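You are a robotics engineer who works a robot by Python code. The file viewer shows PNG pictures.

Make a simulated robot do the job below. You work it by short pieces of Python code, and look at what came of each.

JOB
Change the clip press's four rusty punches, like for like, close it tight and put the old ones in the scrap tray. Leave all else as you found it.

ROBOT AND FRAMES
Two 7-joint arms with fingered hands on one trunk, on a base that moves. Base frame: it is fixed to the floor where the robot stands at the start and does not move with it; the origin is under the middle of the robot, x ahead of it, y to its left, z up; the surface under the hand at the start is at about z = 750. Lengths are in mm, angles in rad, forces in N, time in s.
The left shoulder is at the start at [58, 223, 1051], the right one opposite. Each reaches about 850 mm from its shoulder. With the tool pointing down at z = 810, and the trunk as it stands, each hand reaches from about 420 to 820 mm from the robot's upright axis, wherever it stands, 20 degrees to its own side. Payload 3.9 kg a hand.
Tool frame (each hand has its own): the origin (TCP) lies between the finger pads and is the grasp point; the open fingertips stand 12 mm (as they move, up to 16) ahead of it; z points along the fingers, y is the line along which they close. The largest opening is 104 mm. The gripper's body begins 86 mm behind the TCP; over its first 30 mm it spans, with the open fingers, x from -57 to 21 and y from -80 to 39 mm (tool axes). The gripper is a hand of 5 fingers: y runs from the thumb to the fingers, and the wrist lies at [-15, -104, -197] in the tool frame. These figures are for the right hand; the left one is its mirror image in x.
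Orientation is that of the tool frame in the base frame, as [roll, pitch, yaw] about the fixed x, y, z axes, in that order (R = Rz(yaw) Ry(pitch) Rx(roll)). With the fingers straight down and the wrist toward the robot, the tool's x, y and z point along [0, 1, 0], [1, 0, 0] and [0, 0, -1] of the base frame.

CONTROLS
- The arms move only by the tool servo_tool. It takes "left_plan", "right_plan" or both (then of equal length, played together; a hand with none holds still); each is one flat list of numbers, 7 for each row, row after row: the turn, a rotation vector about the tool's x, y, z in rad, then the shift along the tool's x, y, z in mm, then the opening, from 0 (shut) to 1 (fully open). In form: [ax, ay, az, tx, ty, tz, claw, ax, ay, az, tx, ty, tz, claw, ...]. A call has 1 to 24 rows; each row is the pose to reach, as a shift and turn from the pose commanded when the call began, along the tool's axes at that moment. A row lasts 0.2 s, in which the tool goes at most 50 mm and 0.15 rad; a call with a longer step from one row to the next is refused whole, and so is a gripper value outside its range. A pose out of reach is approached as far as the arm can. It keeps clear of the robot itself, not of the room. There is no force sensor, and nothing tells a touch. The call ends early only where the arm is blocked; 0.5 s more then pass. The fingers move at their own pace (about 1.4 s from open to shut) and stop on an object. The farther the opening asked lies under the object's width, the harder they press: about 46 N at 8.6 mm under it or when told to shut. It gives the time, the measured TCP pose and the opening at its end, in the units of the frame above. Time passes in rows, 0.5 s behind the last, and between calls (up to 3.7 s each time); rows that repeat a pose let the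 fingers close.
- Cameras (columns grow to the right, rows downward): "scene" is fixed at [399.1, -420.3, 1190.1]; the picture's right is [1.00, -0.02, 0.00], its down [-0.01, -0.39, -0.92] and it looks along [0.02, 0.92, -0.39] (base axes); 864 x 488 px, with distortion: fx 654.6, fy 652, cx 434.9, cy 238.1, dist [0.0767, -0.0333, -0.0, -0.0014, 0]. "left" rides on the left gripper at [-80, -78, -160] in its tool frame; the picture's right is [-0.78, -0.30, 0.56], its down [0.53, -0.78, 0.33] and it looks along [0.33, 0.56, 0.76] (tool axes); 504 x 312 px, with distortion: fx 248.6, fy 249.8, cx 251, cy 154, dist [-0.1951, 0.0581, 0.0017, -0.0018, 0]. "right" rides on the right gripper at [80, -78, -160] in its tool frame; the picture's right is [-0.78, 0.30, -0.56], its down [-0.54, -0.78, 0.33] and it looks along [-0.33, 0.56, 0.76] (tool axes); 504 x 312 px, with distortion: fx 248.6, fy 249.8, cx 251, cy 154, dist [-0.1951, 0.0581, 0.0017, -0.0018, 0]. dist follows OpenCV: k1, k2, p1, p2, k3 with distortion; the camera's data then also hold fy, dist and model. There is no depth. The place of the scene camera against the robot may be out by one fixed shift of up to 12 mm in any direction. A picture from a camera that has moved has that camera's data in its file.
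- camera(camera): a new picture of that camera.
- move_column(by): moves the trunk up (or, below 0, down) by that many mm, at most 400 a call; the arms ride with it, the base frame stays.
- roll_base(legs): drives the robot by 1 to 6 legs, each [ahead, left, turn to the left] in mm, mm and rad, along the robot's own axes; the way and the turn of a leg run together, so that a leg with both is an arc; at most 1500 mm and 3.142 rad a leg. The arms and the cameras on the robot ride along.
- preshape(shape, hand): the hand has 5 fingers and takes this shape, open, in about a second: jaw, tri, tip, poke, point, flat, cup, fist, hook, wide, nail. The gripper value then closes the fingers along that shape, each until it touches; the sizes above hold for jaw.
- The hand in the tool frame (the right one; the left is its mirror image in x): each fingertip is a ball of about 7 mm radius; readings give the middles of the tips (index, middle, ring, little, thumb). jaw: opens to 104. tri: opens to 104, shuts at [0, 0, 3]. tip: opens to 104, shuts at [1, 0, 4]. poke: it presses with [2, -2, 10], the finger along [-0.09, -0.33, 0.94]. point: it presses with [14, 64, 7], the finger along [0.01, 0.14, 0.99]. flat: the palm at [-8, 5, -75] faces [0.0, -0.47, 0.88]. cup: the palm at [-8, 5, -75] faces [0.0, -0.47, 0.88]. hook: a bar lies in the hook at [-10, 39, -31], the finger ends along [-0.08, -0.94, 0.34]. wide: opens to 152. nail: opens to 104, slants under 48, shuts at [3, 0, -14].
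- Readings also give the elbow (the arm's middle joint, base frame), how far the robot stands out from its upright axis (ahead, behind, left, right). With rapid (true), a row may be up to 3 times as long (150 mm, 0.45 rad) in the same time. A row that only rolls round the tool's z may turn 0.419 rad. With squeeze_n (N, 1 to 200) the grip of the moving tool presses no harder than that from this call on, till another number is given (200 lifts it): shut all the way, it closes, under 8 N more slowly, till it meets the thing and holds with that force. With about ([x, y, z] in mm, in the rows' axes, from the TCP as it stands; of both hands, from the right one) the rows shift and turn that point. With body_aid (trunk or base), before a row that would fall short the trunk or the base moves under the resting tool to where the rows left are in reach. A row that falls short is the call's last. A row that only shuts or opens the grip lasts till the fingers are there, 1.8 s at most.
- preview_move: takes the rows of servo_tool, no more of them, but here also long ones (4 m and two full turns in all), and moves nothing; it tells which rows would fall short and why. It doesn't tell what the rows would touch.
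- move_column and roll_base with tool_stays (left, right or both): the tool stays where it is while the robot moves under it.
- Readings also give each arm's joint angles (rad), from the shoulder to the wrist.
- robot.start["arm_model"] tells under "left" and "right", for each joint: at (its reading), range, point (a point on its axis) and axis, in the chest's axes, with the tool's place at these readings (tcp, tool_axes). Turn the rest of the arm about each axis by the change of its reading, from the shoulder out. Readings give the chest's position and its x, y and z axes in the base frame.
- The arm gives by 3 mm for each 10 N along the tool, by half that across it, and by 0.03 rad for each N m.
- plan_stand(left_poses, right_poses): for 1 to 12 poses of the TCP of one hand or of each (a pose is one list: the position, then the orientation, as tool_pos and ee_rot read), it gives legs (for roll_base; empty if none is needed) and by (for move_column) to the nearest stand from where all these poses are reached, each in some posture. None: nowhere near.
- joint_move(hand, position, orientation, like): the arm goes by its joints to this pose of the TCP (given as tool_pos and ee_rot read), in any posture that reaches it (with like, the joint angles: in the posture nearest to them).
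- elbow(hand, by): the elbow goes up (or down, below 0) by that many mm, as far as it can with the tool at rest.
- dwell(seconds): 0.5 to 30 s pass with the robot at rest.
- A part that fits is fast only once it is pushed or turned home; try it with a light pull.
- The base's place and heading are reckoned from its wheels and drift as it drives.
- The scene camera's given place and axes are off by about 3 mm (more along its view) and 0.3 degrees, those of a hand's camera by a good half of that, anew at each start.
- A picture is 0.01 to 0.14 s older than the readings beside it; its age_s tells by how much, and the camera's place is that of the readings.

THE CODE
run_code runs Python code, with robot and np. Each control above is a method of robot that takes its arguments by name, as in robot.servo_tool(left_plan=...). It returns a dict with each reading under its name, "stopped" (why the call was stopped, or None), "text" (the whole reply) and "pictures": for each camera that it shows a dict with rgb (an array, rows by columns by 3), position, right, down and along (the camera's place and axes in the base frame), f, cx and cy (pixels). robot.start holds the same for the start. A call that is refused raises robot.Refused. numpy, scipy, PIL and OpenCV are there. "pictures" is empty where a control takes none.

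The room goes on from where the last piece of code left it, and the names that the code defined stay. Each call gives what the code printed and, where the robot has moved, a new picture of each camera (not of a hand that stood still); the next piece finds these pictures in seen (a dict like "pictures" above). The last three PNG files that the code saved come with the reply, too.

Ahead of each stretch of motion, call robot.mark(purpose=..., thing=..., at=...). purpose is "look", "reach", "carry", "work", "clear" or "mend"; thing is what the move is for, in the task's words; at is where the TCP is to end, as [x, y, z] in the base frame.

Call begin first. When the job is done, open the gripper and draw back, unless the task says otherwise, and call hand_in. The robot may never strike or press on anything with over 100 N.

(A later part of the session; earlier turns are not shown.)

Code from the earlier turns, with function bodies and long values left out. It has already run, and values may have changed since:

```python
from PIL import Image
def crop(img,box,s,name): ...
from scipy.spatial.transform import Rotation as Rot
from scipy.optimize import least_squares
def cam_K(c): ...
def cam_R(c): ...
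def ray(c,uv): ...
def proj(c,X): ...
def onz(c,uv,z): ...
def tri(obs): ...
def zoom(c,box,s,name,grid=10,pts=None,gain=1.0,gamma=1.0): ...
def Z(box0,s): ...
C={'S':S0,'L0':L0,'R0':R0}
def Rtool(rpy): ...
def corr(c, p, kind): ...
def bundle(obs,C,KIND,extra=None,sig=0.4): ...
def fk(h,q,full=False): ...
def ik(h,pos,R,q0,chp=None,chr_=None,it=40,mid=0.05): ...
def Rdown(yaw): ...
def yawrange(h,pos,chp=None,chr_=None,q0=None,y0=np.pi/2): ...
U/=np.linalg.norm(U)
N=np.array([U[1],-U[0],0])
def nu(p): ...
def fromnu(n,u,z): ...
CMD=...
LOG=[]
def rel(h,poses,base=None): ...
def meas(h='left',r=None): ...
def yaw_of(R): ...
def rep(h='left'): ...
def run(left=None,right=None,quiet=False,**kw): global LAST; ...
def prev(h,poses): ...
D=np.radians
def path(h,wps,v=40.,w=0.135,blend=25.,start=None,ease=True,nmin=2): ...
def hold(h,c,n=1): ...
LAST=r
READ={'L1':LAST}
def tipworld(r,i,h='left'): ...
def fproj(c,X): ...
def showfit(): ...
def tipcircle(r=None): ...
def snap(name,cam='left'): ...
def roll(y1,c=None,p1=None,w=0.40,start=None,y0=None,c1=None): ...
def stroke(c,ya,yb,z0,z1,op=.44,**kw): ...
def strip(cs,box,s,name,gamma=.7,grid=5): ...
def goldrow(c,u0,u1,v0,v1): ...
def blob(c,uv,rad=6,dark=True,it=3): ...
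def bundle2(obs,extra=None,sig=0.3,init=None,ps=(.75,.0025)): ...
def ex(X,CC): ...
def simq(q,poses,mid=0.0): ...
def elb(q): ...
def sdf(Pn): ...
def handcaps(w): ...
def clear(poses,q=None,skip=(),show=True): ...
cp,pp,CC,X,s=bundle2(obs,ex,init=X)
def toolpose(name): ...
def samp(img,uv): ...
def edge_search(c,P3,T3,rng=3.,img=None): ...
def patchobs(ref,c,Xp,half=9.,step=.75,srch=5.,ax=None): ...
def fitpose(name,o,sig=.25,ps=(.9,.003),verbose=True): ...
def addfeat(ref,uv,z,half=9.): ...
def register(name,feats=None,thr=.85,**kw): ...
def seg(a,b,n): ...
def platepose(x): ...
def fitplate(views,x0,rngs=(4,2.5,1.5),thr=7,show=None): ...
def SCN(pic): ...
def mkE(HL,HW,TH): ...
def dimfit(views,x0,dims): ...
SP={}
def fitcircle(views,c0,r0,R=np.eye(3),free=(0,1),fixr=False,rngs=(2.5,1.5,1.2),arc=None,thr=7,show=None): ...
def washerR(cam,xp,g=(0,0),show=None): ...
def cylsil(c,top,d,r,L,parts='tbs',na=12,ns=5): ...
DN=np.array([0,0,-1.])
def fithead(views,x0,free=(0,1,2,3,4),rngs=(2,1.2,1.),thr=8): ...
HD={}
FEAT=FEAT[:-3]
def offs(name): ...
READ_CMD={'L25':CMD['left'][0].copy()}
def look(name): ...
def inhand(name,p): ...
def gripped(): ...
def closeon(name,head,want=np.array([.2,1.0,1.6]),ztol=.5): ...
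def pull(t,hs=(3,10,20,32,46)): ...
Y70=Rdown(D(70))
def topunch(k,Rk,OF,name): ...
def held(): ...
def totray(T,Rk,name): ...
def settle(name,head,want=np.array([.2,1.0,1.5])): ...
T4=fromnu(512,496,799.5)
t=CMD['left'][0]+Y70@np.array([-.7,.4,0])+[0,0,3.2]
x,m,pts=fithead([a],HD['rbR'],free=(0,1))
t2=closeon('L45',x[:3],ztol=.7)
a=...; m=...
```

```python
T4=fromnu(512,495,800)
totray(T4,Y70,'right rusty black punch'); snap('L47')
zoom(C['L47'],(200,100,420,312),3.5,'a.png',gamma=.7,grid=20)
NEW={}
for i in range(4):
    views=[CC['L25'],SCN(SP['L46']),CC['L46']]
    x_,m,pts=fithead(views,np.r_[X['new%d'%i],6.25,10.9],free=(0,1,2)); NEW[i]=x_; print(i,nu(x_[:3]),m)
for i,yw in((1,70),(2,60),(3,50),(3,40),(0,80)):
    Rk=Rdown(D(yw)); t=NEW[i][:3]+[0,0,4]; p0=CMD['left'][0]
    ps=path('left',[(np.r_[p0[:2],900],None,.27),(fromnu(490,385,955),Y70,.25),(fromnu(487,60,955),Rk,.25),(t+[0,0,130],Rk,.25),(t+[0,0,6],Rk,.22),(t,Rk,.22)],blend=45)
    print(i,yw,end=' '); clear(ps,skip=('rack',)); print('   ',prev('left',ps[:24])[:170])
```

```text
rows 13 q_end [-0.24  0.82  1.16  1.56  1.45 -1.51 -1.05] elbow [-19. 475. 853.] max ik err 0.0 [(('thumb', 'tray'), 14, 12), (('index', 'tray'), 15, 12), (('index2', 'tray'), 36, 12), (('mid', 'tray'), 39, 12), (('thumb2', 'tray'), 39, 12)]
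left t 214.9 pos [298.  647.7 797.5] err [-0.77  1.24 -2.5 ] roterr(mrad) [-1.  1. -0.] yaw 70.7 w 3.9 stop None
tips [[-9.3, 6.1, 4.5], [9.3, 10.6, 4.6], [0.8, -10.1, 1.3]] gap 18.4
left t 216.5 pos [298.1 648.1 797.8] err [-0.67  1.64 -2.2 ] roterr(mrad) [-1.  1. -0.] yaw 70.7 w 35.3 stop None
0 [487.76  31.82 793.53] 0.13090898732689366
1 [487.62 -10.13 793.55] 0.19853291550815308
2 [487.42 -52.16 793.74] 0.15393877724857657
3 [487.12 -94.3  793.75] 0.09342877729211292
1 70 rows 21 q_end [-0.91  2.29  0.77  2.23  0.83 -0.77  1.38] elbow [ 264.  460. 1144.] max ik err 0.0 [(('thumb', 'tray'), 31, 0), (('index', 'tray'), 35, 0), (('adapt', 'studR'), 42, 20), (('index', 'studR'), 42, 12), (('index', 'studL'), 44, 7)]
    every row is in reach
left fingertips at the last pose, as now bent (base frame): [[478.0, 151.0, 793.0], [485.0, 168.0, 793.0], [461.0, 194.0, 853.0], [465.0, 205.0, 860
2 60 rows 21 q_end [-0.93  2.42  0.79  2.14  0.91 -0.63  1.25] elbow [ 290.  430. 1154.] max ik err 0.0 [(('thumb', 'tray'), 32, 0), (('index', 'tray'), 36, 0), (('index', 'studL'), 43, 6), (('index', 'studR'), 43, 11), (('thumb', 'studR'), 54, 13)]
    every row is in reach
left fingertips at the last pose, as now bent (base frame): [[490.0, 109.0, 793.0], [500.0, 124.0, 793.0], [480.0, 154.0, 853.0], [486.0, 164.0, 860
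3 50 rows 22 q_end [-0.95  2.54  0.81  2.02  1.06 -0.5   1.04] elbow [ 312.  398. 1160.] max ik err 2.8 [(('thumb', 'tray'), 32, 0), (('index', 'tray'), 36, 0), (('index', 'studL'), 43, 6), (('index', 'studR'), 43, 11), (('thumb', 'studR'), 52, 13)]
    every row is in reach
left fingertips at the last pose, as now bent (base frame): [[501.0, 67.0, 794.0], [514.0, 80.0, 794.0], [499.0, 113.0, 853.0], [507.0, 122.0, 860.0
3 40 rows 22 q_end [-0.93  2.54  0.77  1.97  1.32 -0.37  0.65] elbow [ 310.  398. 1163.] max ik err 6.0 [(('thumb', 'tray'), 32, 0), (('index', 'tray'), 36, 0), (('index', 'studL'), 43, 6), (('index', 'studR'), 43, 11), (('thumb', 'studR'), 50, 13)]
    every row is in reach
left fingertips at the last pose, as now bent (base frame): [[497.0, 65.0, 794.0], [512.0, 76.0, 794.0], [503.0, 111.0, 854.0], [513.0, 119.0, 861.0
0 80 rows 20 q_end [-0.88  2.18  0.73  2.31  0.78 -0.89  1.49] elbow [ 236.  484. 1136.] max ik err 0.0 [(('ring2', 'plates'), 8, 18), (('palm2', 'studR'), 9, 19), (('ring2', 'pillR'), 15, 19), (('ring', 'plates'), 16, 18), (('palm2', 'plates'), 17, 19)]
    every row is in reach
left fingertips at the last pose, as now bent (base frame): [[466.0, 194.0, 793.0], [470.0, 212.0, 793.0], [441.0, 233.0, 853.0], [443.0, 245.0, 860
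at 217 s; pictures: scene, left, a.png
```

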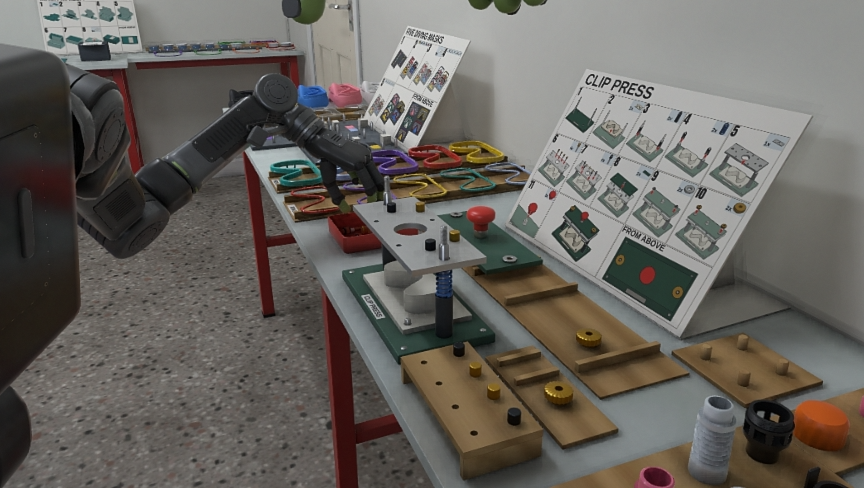

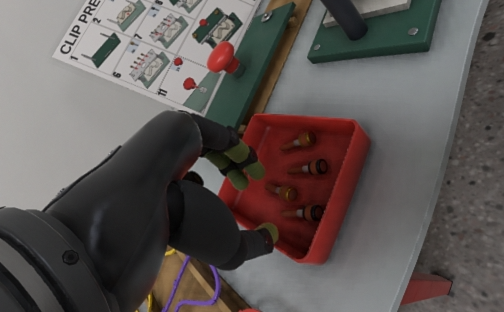

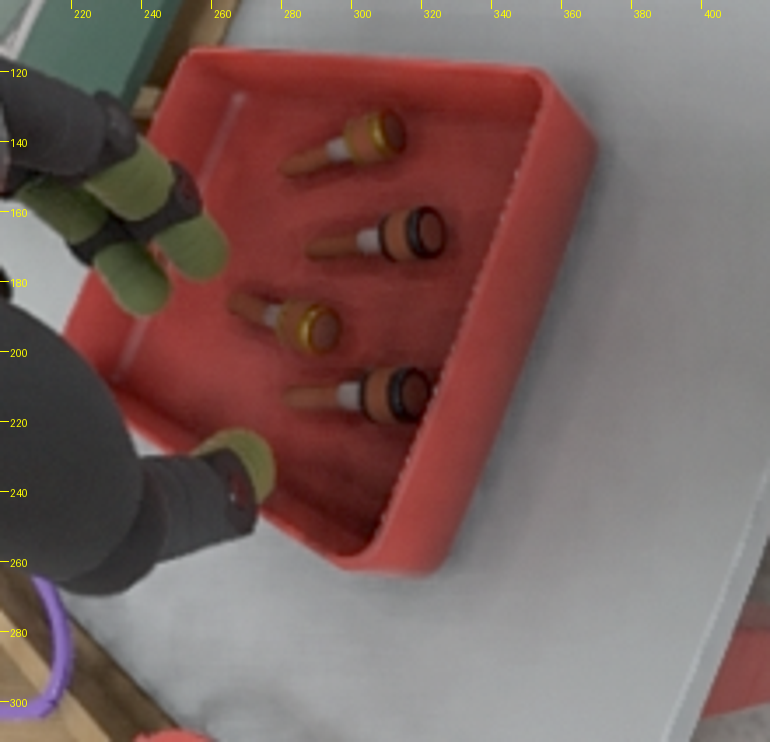

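```python
for i in range(1,4): FEAT.append(('L25',X['hole%d'%i],8.,None))
def torack(i,Rk,name,via,OF=np.array([.5,1.,-.5]),dz=4.):
    t=NEW[i][:3]-Rk@np.array([.2,1,1.5])-OF; robot.mark(purpose='reach',thing=name,at=t.round(1).tolist())
    ps=path('left',via+[(t+[0,0,125],Rk,.23),(t+[0,0,dz+10],Rk,.22),(t+[0,0,dz],Rk,.22)],blend=45)
    ps+=[ps[-1]]; clear(ps,skip=('rack',)); return ps
p0=CMD['left'][0]
ps=torack(1,Y70,'first new gold punch',[(np.r_[p0[:2],900],None,.27),(fromnu(490,385,955),Y70,.25),(fromnu(487,55,955),Y70,.25)])
r=run(left=ps); print(r['left_joint angles'],r['chest position'],r['chest axes'][2])
a,b=look('L48'); print(inhand('L48',NEW[1][:3]))
zoom(C['L48'],(180,60,460,312),5,'a.png',gamma=.8); zoom(SP['L48'],(430,300,540,400),10,'c.png',gamma=.7)
```

```text
rows 21 q_end [-0.91  2.29  0.77  2.24  0.84 -0.77  1.38] elbow [ 264.  460. 1146.] max ik err 0.0 [(('thumb', 'tray'), 32, 0), (('index', 'tray'), 36, 0), (('index', 'studL'), 43, 6), (('index', 'studR'), 43, 11), (('adapt', 'studR'), 44, 19)]
left t 221.2 pos [456.  166.7 800.5] err [-0.89  0.95  0.95] roterr(mrad) [-3. -2.  2.] yaw 70.1 w 23.5 stop None
[-0.946, 2.26, 0.82, 2.25, 0.836, -0.805, 1.356] [19.3, 0.3, 1057.7] [0.1656, 0.0003, 0.9862]
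L48 n 2 median px 0.08 max 0.10 tool [456.07 165.72 800.44]
  offset from command [-0.82 -0.03  0.89]
[1.64 1.87 6.89]
at 221 s; pictures: scene, left, a.png, c.png
```

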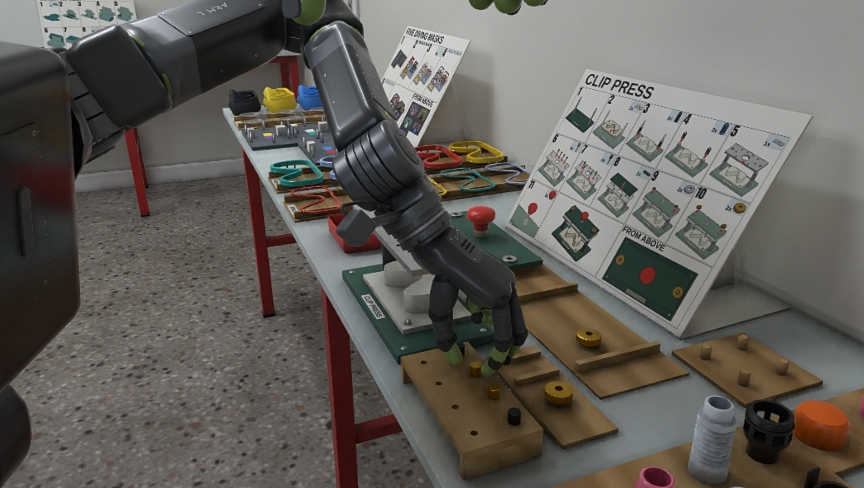

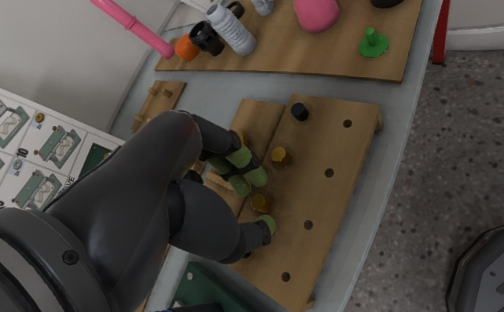

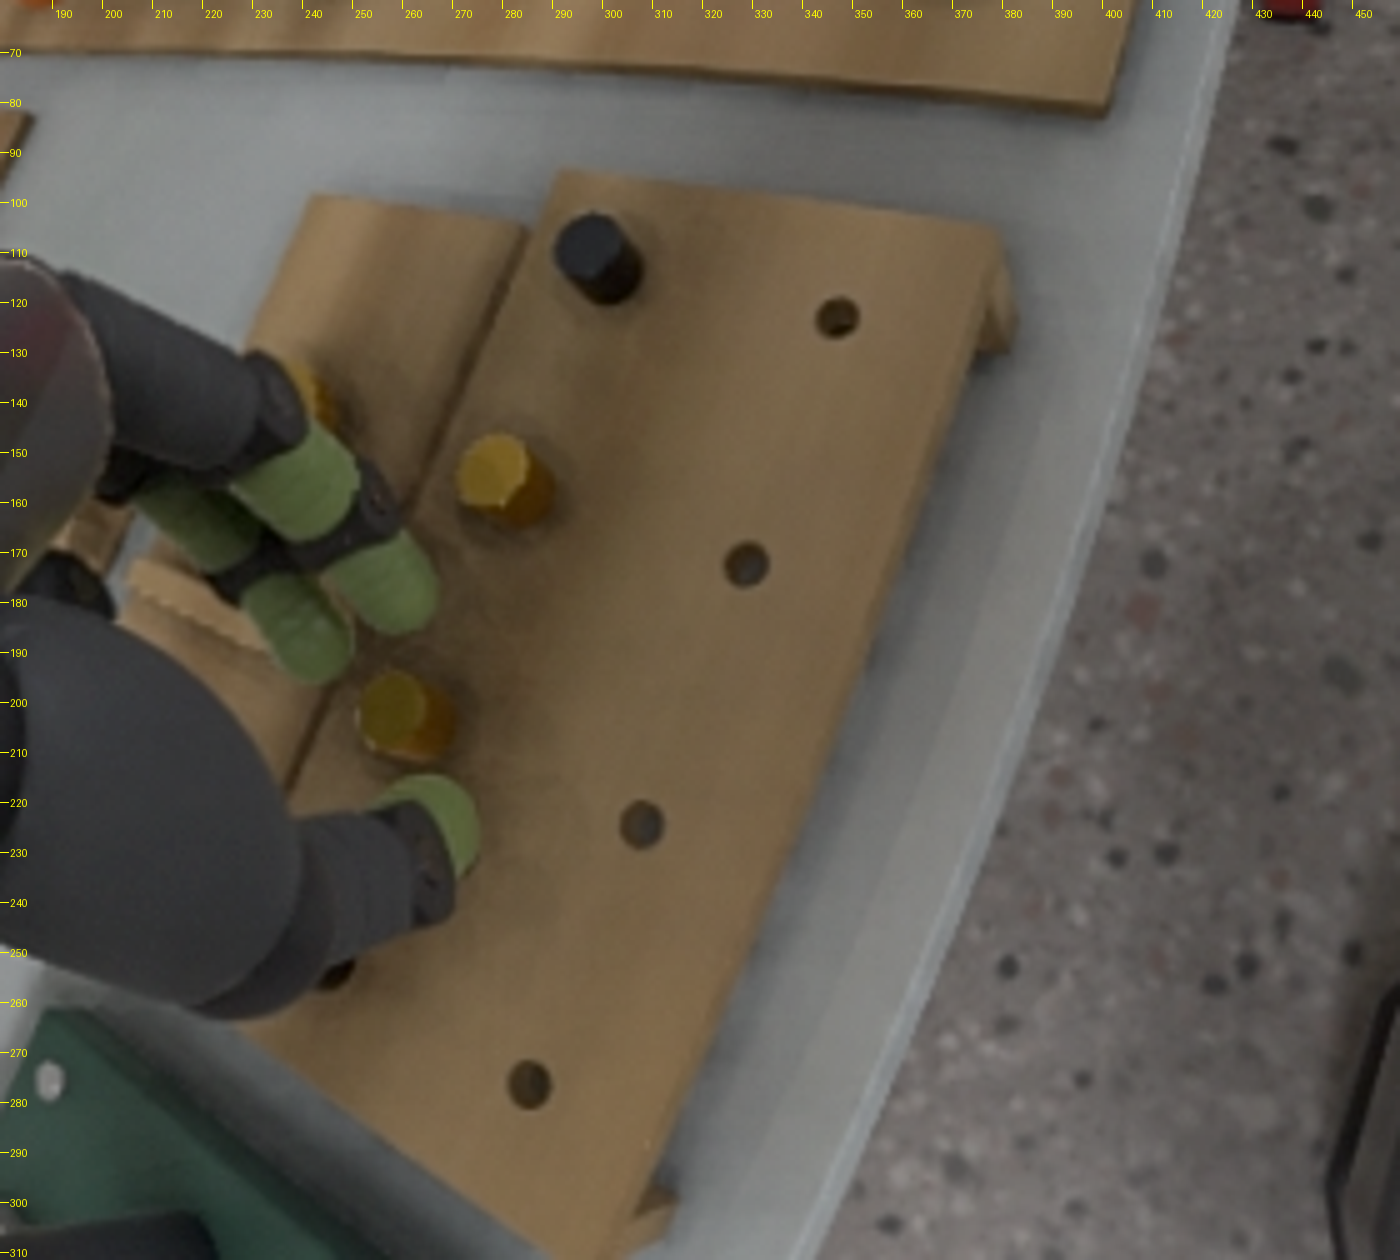

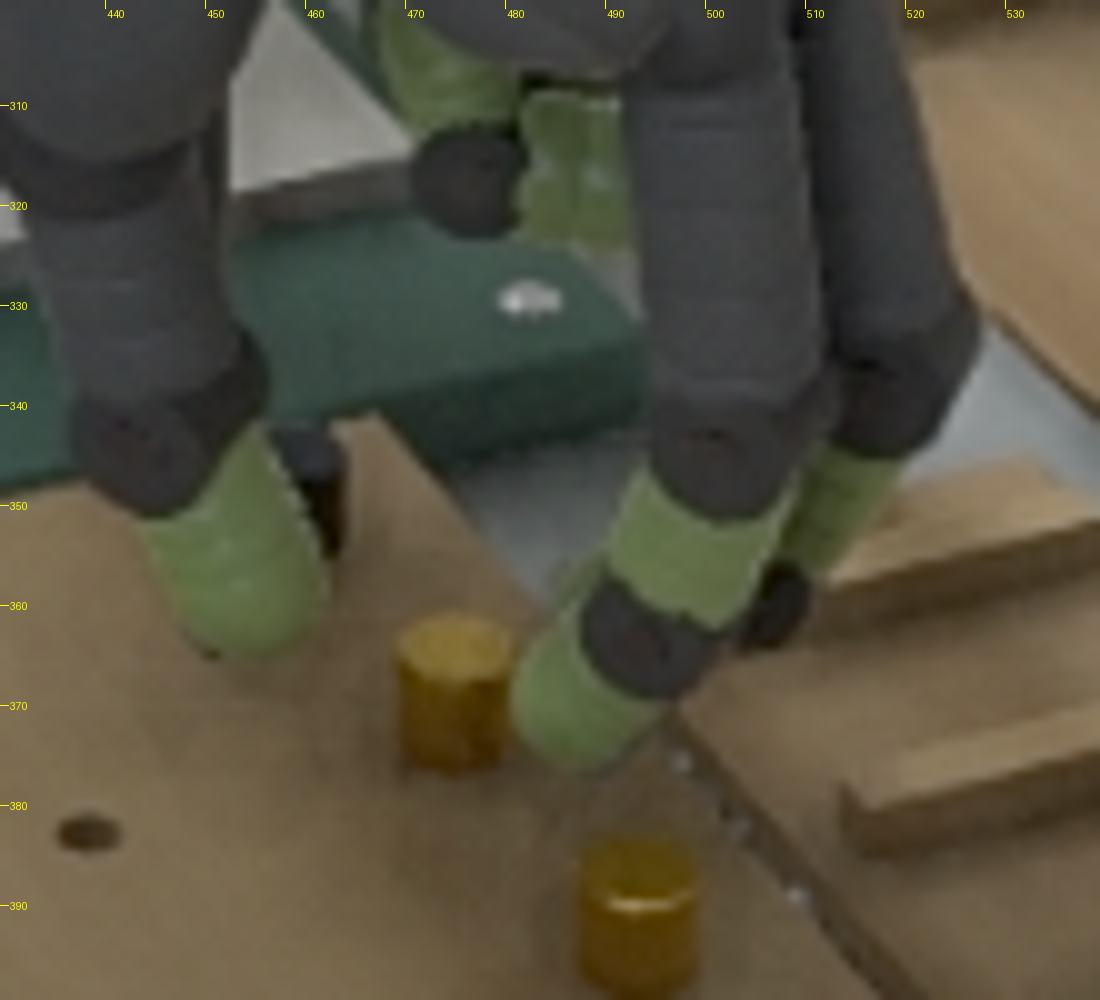

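```python
a48=Z((180,60),5); o=[]
def ellc(c,Xc,r):
    x_,m,n=fitcircle([c],Xc,r,rngs=(2.5,1.5,1.),thr=5); return fproj(c,x_[:3])[0],x_[3],m
for i in range(4):
    uv,rr,m=ellc(CC['L48'],X['hole%d'%i],3.4); print(i,uv,rr,m); o.append((X['hole%d'%i],uv))
o+=[(X['scrBR'],blob(C['L48'],a48(49,1081),6)),(X['sb1'],a48(524,226)),(X['sb2'],a48(314,194))]
for i in(1,2,3):
    x_,m,pts=fithead([CC['L48']],NEW[i],free=(0,1)); o.append((NEW[i][:3]-[0,0,5.4],fproj(CC['L48'],x_[:3]-[0,0,5.4])[0]))
print(fitpose('L48',o)); print(inhand('L48',NEW[1][:3]))
RF=[('L48',X['hole%d'%i],8.,None) for i in range(4)]+[('L48',X['scrBR'],8.,None),('L48',X['sb2'],8.,None)]
for uv,z,h in(((1106,110),753,12),((998,232),782.4,8),((560,172),782.4,7),((28,115),754,10)): RF.append(('L48',onz(CC['L48'],a48(*uv),z),h,None))
for uv in((1120,855),(1235,975),(1300,175),(1160,590)): RF.append(('L48',onz(CC['L48'],a48(*uv),0),60.,None))
def patchobs(ref,c,Xp,half=9.,step=.75,srch=5.,ax=None,_f=patchobs):
    k=max(1,half/14); return _f(ref,c,Xp,half,step*k,srch*k,ax)
FEAT+=RF
register('L48',RF); print(inhand('L48',NEW[1][:3]))
```

```text
0 [285.35 276.5 ] 3.534732874125765 0.03557557222299336
1 [307.85 224.51] 3.5402854551902916 0.03667988506172109
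2 [328.83 172.48] 3.526170775257053 0.034245781960092904
3 [346.99 123.13] 3.5022988540656557 0.02596314560789057
L48 n 10 median px 0.22 max 0.42 tool [456.21 165.67 800.64]
[0.15 0.09 0.25 0.31 0.24 0.2  0.41 0.2  0.42 0.05]
[1.64 1.72 7.09]
L48 n 14 median px 0.01 max 0.05 tool [456.2  165.68 800.64]
[1.63 1.73 7.09]
at 221 s; pictures: none, as the robot has not moved
```

```python
def lookR(name):
    snap(name); READ_CMD[name]=CMD['left'][0].copy(); register(name,RF); SP[name]=robot.camera(camera='scene')['pictures']['scene']
    print('  offset from command',offs(name)); return CC[name],SCN(SP[name])
def settle(name,head,want=np.array([.2,1.0,1.7]),c=.2):
    e=inhand(name,head)-want; t=CMD['left'][0]+CMD['left'][1]@e; R=CMD['left'][1]; p0=CMD['left'][0]
    run(left=[(p0+(t-p0)*k,R,c) for k in(.35,.65,.85,.96,1.)])
settle('L48',NEW[1][:3]); a,b=lookR('L49'); x,m,pts=fithead([a],NEW[1],free=(0,1)); print(nu(x[:3]),inhand('L49',x[:3]))
t2=closeon('L49',x[:3],ztol=.6)
ok=gripped(); a,b=lookR('L50'); print(inhand('L50',x[:3]))
zoom(C['L50'],(225,170,305,240),9,'a.png',gamma=.7); strip([SP['L50']],(440,325,510,395),10,'c.png')
```

```text
left t 223.1 pos [457.2 168.2 794.4] err [-0.86  1.36  0.24] roterr(mrad) [-3. -2.  1.] yaw 70.1 w 21.6 stop None
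L49 n 14 median px 0.07 max 0.45 tool [456.67 167.35 795.43]
  offset from command [-1.38  0.5   1.27]
[488.41  -9.77 793.55] [0.67 2.22 1.89]
error in tool [0.47 1.22 0.29]
left t 224.9 pos [458.6 168.2 795.6] err [-0.77  1.34  1.44] roterr(mrad) [-2. -1.  1.] yaw 70.1 w 1.9 stop None
tips [[-9.0, 10.0, 5.0], [8.6, 6.0, 2.4], [-0.3, -9.6, 2.8]] GRIP BAD
L50 n 14 median px 0.07 max 0.46 tool [457.6  167.99 795.8 ]
  offset from command [-1.76  1.12  1.64]
[-0.25  1.58  2.25]
at 225 s; pictures: scene, left, a.png, c.png
```

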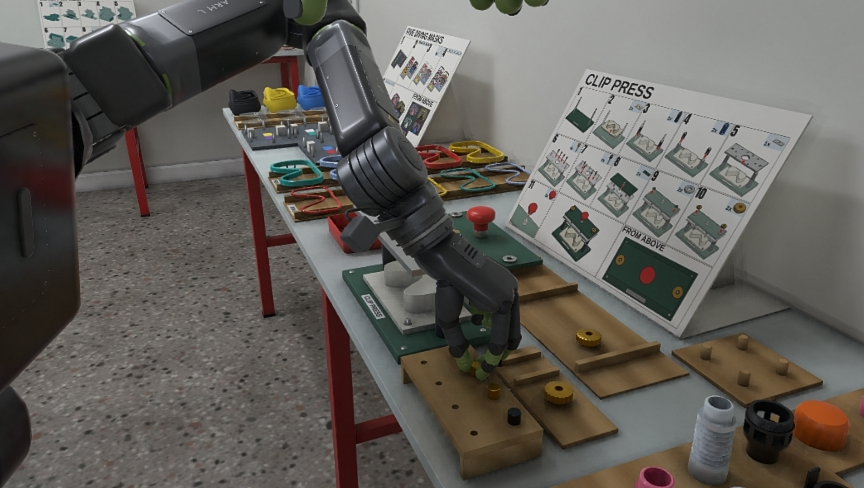

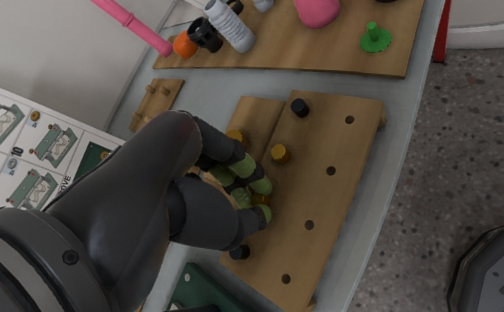

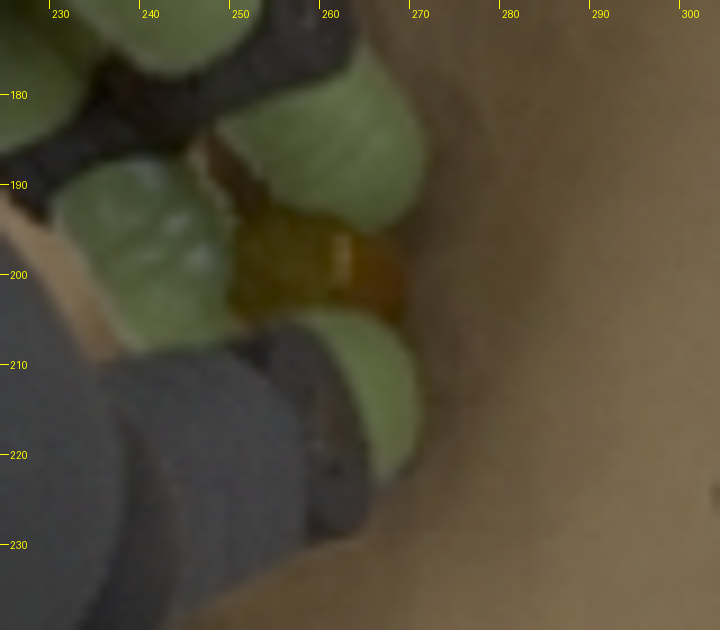

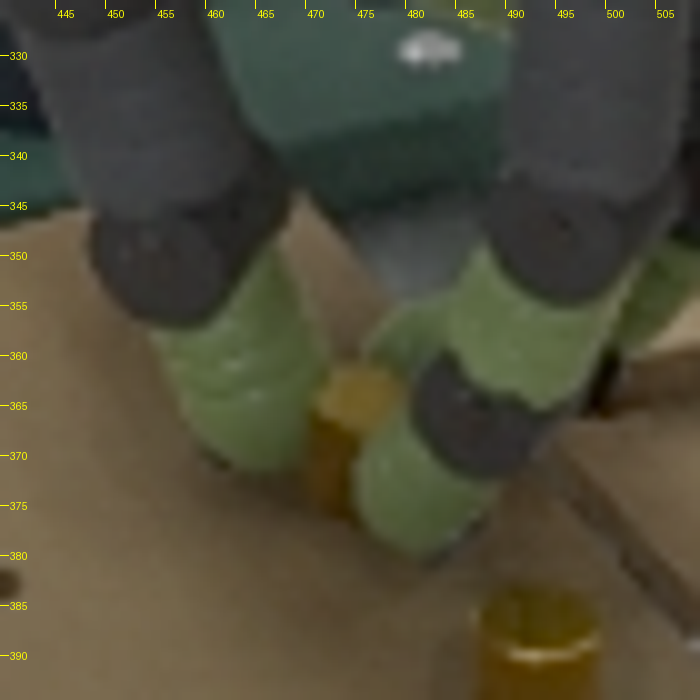

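```python
robot.mark(purpose='carry',thing='first new gold punch to the left back hole',at=(HD['rgL'][:3]+[0,0,1.5]).round(1).tolist())
pull(t2,(3,10,20,32,46,54)); held(); a,b=lookR('L51')
zoom(C['L51'],(235,175,305,235),12,'a.png',gamma=.6,grid=5); strip([SP['L51']],(445,295,505,375),12,'c.png')
```

```text
left t 226.5 pos [458.7 169.5 848.2] err [-0.67  2.64  0.04] roterr(mrad) [-3. -2.  1.] yaw 70.1 w 1.8 stop None
tips [[-8.9, 8.7, 3.9], [8.6, 6.0, 2.4], [2.1, -8.8, 3.9]] gap 16.1
L51 n 10 median px 0.11 max 0.34 tool [458.45 169.72 847.79]
  offset from command [-0.91  2.86 -0.36]
at 227 s; pictures: scene, left, a.png, c.png
```

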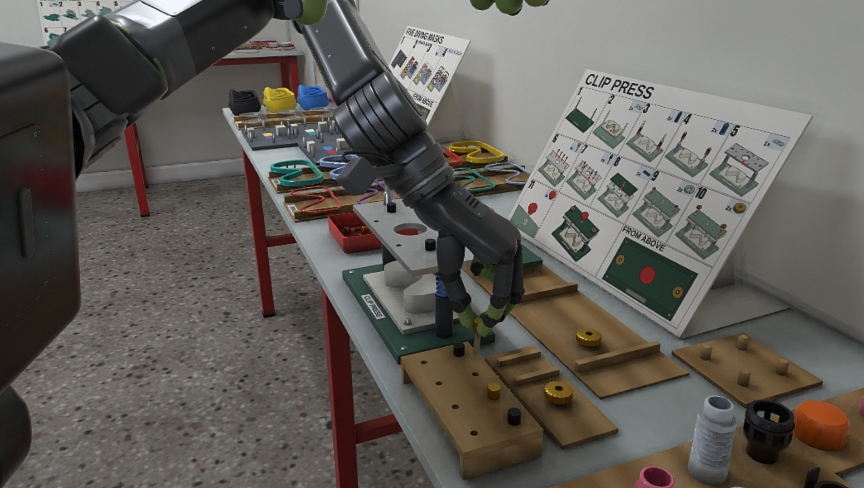

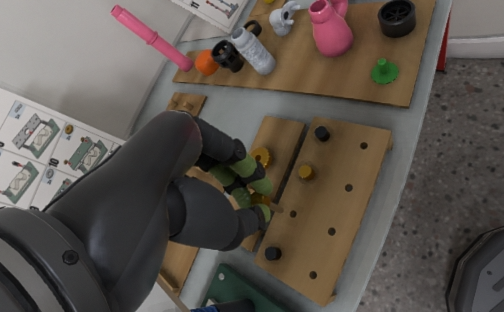

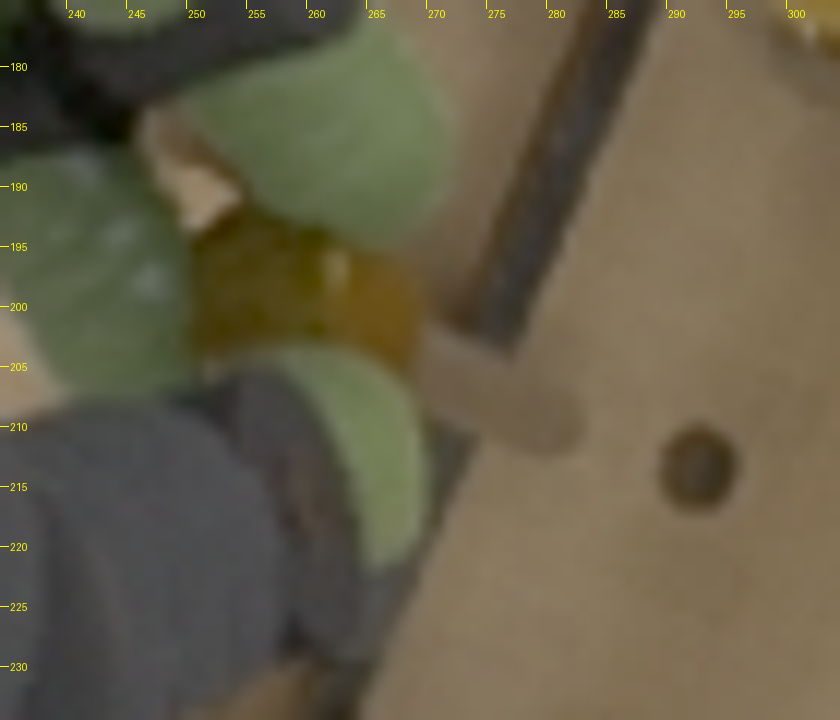

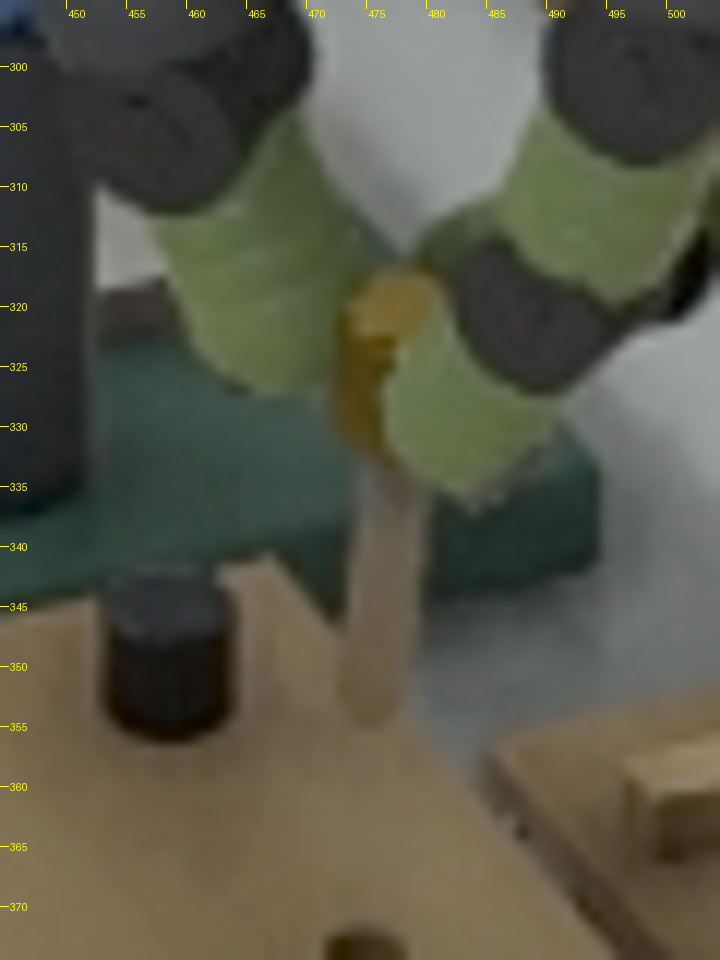

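```python
def psil(c,top,d,G):
    """punch outline: returns points, tangents, part id. G=(head r, head L, shank r, total L, taper L, tip r)"""
    hr,hl,sr,L,tl,tr=G; v=top+d*25-c['position']; v=v-d*(v@d); v/=np.linalg.norm(v); w=np.cross(d,v); P_=[];T_=[];I=[]
    def add(p,t,i): P_.append(p);T_.append(t);I.extend([i]*len(p))
    a=np.linspace(-1.3,1.3,9)[:,None]
    add(top+hr*(np.cos(a)*v+np.sin(a)*w),-np.sin(a)*v+np.cos(a)*w,0)
    add(top+d*hl+hr*(-np.cos(a)*v+np.sin(a)*w),np.sin(a)*v+np.cos(a)*w,1)
    for sg in(-1,1):
        add(top+sg*hr*w+np.linspace(2,hl-1,4)[:,None]*d,np.tile(d,(4,1)),2)
        add(top+sg*sr*w+np.linspace(hl+3,L-tl-.5,14)[:,None]*d,np.tile(d,(14,1)),3)
    a=np.linspace(-.9,.9,5)[:,None]
    add(top+d*L+tr*(-np.cos(a)*v+np.sin(a)*w),np.sin(a)*v+np.cos(a)*w,4)
    return np.vstack(P_),np.vstack(T_),np.array(I)
def dvec(ab): d=np.array([ab[0],ab[1],-1.]); return d/np.linalg.norm(d)
def occl(c,P_,name,margin=1.0):
    """hidden by the three fingertips?"""
    r_=READ[name]; tp,tR=toolpose(name); t=np.array(r_['left_fingertips'])[[0,1,4]]
    ends=t+np.array([[0,11,-10],[0,11,-10],[0,-11,-18]]); hid=np.zeros(len(P_),bool); o=c['position']; V=P_-o; Ln=np.linalg.norm(V,axis=1); V=V/Ln[:,None]
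    for a,b in zip(t,ends):
        for s_ in np.linspace(0,1.6,9):
            q=tp+tR@(a+(b-a)*s_)-o; al=V@q; dist=np.linalg.norm(q-al[:,None]*V,axis=1); hid|=(dist<7+1.2*s_+margin)&(al<Ln+5)
    return hid
PG=np.array([6.25,10.9,3.0,41.,2.5,1.9])
def fitpunch(name,top0,ab0,G=None,freeG=False,rngs=(2,1.3,1.),thr=3.,show=True,views=None,prior=None):
    views=[CC[name],SCN(SP[name])] if views is None else views
    G=PG.copy() if G is None else G; x=np.r_[top0,ab0,G[2:4]]; n=7 if freeG else 5
    def mk(x): g=G.copy(); g[2:4]=x[5:7]; return x[:3],dvec(x[3:5]),g
    for rng in rngs:
        D_=[]
        for c in views:
            P_,T_,I=psil(c,*mk(x)); uv,nn,g=edge_search(c,P_,T_,rng); k=(g>thr)&~occl(c,P_,name); D_.append((c,k,uv[k],nn[k],np.clip(g[k]/12,.3,1)))
        def f(y):
            z=x.copy(); z[:n]=y; r_=[((fproj(c,psil(c,*mk(z))[0][k])-uv)*nn).sum(1)*w for c,k,uv,nn,w in D_]
            if prior is not None: r_.append(prior(z))
            return np.concatenate(r_)
        s_=least_squares(f,x[:n],loss='cauchy',f_scale=.25,x_scale=([1,1,1,.03,.03,1,1])[:n]); x[:n]=s_.x
    top,d,g=mk(x); tip=top+d*g[3]; tp,tR=toolpose(name)
    cov=np.linalg.inv(s_.jac.T@s_.jac)*.25**2; Jt=np.c_[np.eye(3),[41,0,0],[0,41,0]]; sd=np.sqrt(np.diag(Jt@cov[:5,:5]@Jt.T))
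    print(name,'top in tool',tR.T@(top-tp),'tip in tool',tR.T@(tip-tp),'lean deg',np.degrees(d[:2]),'tip',tip,'sd',sd,'G',g[2:4],'n',[k.sum() for _,k,*_ in D_],'mad %.2f'%np.median(np.abs(s_.fun)))
    if show:
        ims=[]
        for (c,k,uv,nn,w),hw in zip(D_,(30,30)):
            u=fproj(c,top+d*24)[0].astype(int); zoom(c,(u[0]-hw,u[1]-hw,u[0]+hw,u[1]+hw),12,'_t.png',pts=fproj(c,psil(c,top,d,g)[0][k]),gamma=.6,grid=5); ims.append(Image.open('_t.png').copy())
        import os; os.remove('_t.png'); W=Image.new('RGB',(720*len(ims),720))
        for i,im in enumerate(ims): W.paste(im,(720*i,0))
        W.save(show if isinstance(show,str) else 'fit.png')
    return top,d,tip
def guess(name,top=(0,1,2),tip=(0,-1,43)):
    tp,tR=toolpose(name); a=tp+tR@np.array(top,float); b=tp+tR@np.array(tip,float); d=(b-a)/-(b-a)[2]; return a,d[:2]
fitpunch('L27',*guess('L27',(0,1,1.4),(0,1.5,42.4)),freeG=True,show='a.png')
fitpunch('L46',*guess('L46',(1.5,1,1.8),(1,0,42.8)),freeG=True,show=False)
fitpunch('L40',*guess('L40',(-1,1,2.6),(0,-3,43.4)),freeG=True,show=False)
_=fitpunch('L51',*guess('L51',(-1,1,2.2),(-1,-1,43.2)),show='c.png')
```

```text
L27 top in tool [-0.64  1.41 -1.68] tip in tool [-0.11  2.35 40.92] lean deg [1.6  0.68] tip [420.01 405.56 880.99] sd [0.2  0.21 0.25] G [ 3.16 42.61] n [np.int64(30), np.int64(41)] mad 0.23
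L46 top in tool [ 1.57  2.51 -1.28] tip in tool [ 2.24  1.01 41.07] lean deg [-1.75  1.28] tip [375.04 321.24 882.97] sd [0.15 0.1  0.36] G [ 3.   42.38] n [np.int64(28), np.int64(31)] mad 0.06
L40 top in tool [-1.62  1.65  1.35] tip in tool [ 0.17 -4.38 41.37] lean deg [-7.23  5.23] tip [343.38 403.15 884.98] sd [0.18 0.1  0.35] G [ 2.98 40.51] n [np.int64(35), np.int64(38)] mad 0.09
L51 top in tool [-2.14  4.28  0.95] tip in tool [-2.42  0.68 41.79] lean deg [-4.8   1.25] tip [458.32 167.15 806.01] sd [0.12 0.16 0.15] G [ 3. 41.] n [np.int64(32), np.int64(38)] mad 0.12
at 227 s; pictures: a.png, c.png
```

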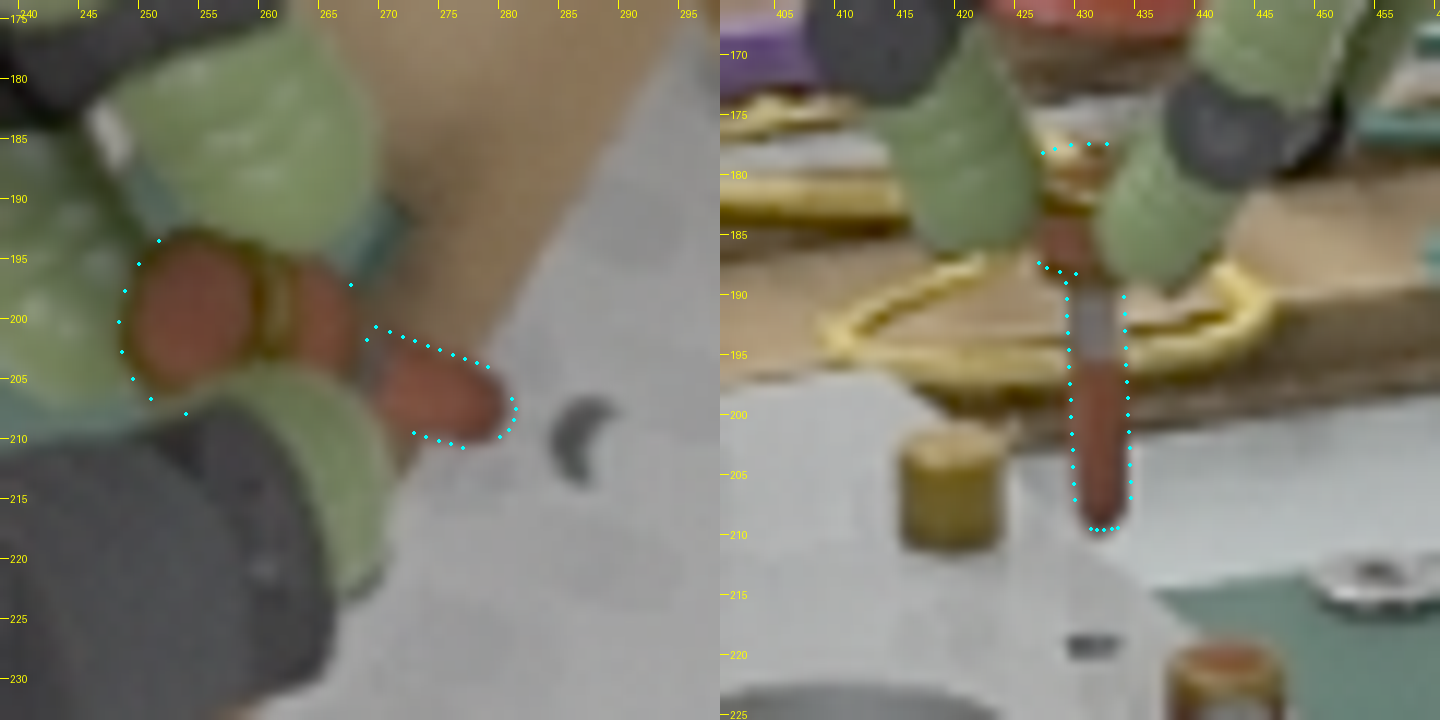

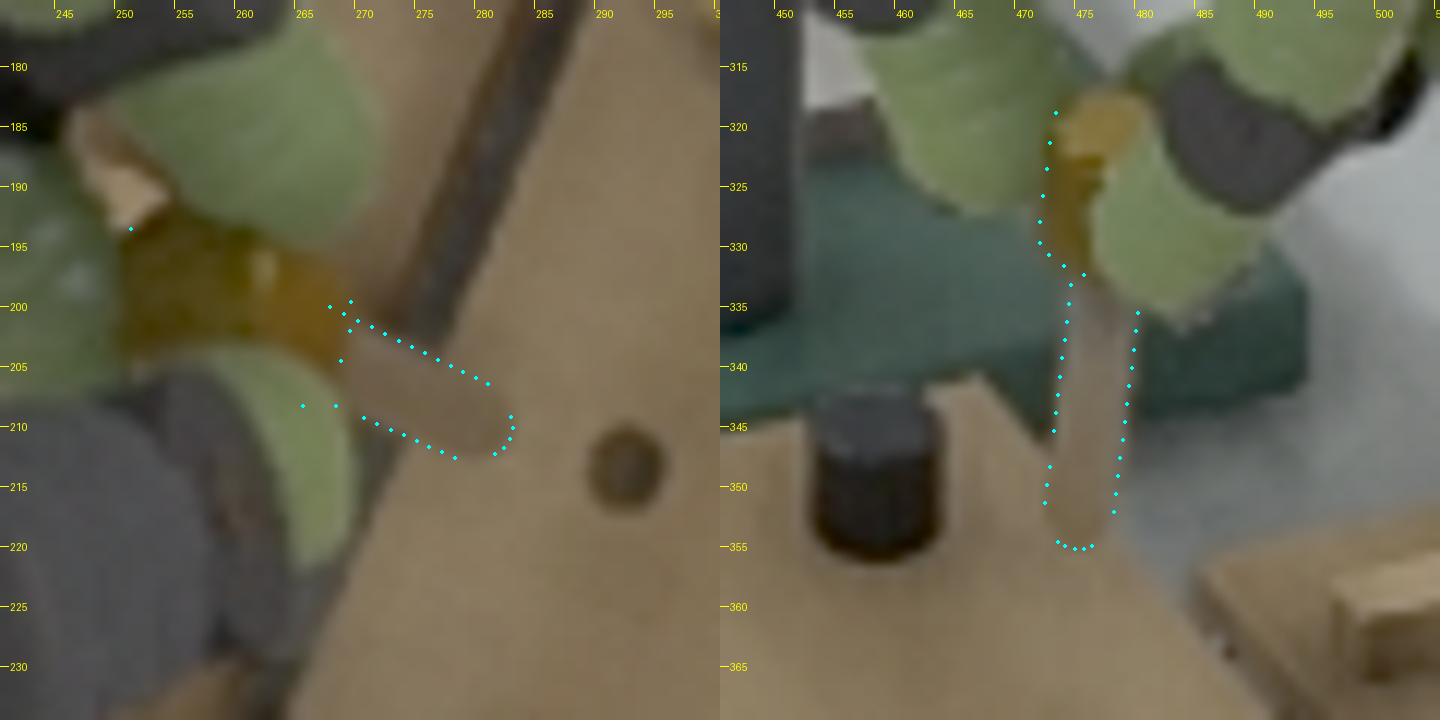

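```python
ZP=867.4
def upright(d,R):
    ax=np.cross(d,DN); a=np.arcsin(np.linalg.norm(ax)); return Rot.from_rotvec(ax/max(1e-9,np.linalg.norm(ax))*a).as_matrix()@R
HOLE={k:np.r_[HD[k][:2]+(.3*N-.55*U)[:2],ZP] for k in('rgL','rgR','rbL','rbR')}
def tohole(k,name,fit,Rz=None,OF=np.array([.5,1.5,-.8]),h=11.):
    top,d,tip=fit; tp,tR=toolpose(name); tipt=tR.T@(tip-tp); R=upright(d,CMD['left'][1])
    if Rz is not None: R=Rot.from_rotvec([0,0,Rz]).as_matrix()@R
    t=HOLE[k]+[0,0,h]-R@tipt-OF; p0=CMD['left'][0]
    n_=nu(t)[0]; side=540 if n_>500 else 466
    ps=path('left',[(np.r_[p0[:2],905]-8*U*(nu(p0)[1]>0),None,0),(fromnu((nu(p0)[0]+side)/2,45,968),None,0),(t+[0,0,50],R,0),(t+[0,0,10],R,0),(t,R,0)],blend=40,v=38)
    ps+=[ps[-1]]; clear(ps,skip=('rack',))
    tips=np.array([p+R_@tipt for p,R_,c in ps]); Q=np.vstack([a+np.linspace(0,1,8)[:,None]*(b-a) for a,b in zip(tips[:-1],tips[1:])]); sd=sdf(np.c_[Q@N,Q@U,Q[:,2]])
    print('tip clearance',{k:round(v.min()) for k,v in sd.items() if v.min()<40}); return ps
fit=fitpunch('L51',*guess('L51',(-1,1,2.2),(-1,-1,43.2)),show=False)
ps=tohole('rgL','L51',fit,Rz=D(8)); r=run(left=ps); held()
def refit(name,prevname,fit,**kw):
    tp0,tR0=toolpose(prevname); tp,tR=toolpose(name); top=tp+tR@tR0.T@(fit[0]-tp0); d=tR@tR0.T@fit[1]
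    print('expected tip',top+d*41,'lean',np.degrees(d[:2])); return fitpunch(name,top,d[:2]/-d[2],**kw)
a,b=look('L52'); fit2=refit('L52','L51',fit,show='a.png')
def fithole(name,k,show=None):
    a,b=CC[name],SCN(SP[name]); views=[a] if k=='rgR' else [a,b]
    x_,m,n=fitcircle(views,HOLE[k],3.5,fixr=True,rngs=(1.5,1.,.8),thr=10,show=show); print('hole',k,x_[:3],'moved',x_[:3]-HOLE[k],'mad %.2f'%m,n); return x_[:3]
hh=fithole('L52','rgL',show=['b.png','c.png'])
```

```text
L51 top in tool [-2.14  4.28  0.95] tip in tool [-2.42  0.68 41.79] lean deg [-4.8   1.25] tip [458.32 167.15 806.01] sd [0.12 0.16 0.15] G [ 3. 41.] n [np.int64(32), np.int64(38)] mad 0.12
rows 13 q_end [-0.1   1.28  0.68  2.16  1.38 -1.35  0.21] elbow [ 50. 541. 966.] max ik err 0.0 [(('index', 'plates'), 50, 11), (('thumb', 'plates'), 52, 11), (('thumb', 'studL'), 54, 11), (('thumb', 'studR'), 62, 5), (('index', 'studR'), 63, 6)]
tip clearance {'plates': 11, 'studR': 23}
left t 229.3 pos [416.9 409.4 920.5] err [ 1.5   3.75 -0.29] roterr(mrad) [-2.  0.  0.] yaw 78.0 w 0.0 stop None
tips [[-8.9, 8.9, 4.3], [8.6, 6.0, 2.4], [-0.4, -8.8, 3.1]] gap 16.2
L52 n 19 median px 0.14 max 1.26 tool [416.64 409.5  920.97]
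  offset from command [1.24 3.85 0.18]
expected tip [420.39 406.48 879.39] lean [-0.06 -0.03]
L52 top in tool [-2.35  3.15  0.96] tip in tool [-2.72  0.68 41.88] lean deg [ 1.46 -0.49] tip [420.34 406.17 879.28] sd [0.18 0.26 0.24] G [ 3. 41.] n [np.int64(32), np.int64(39)] mad 0.20
hole rgL [419.09 404.01 867.4 ] moved [-0.56 -0.22  0.  ] mad 0.22 80
at 229 s; pictures: scene, left, a.png, b.png, c.png
```

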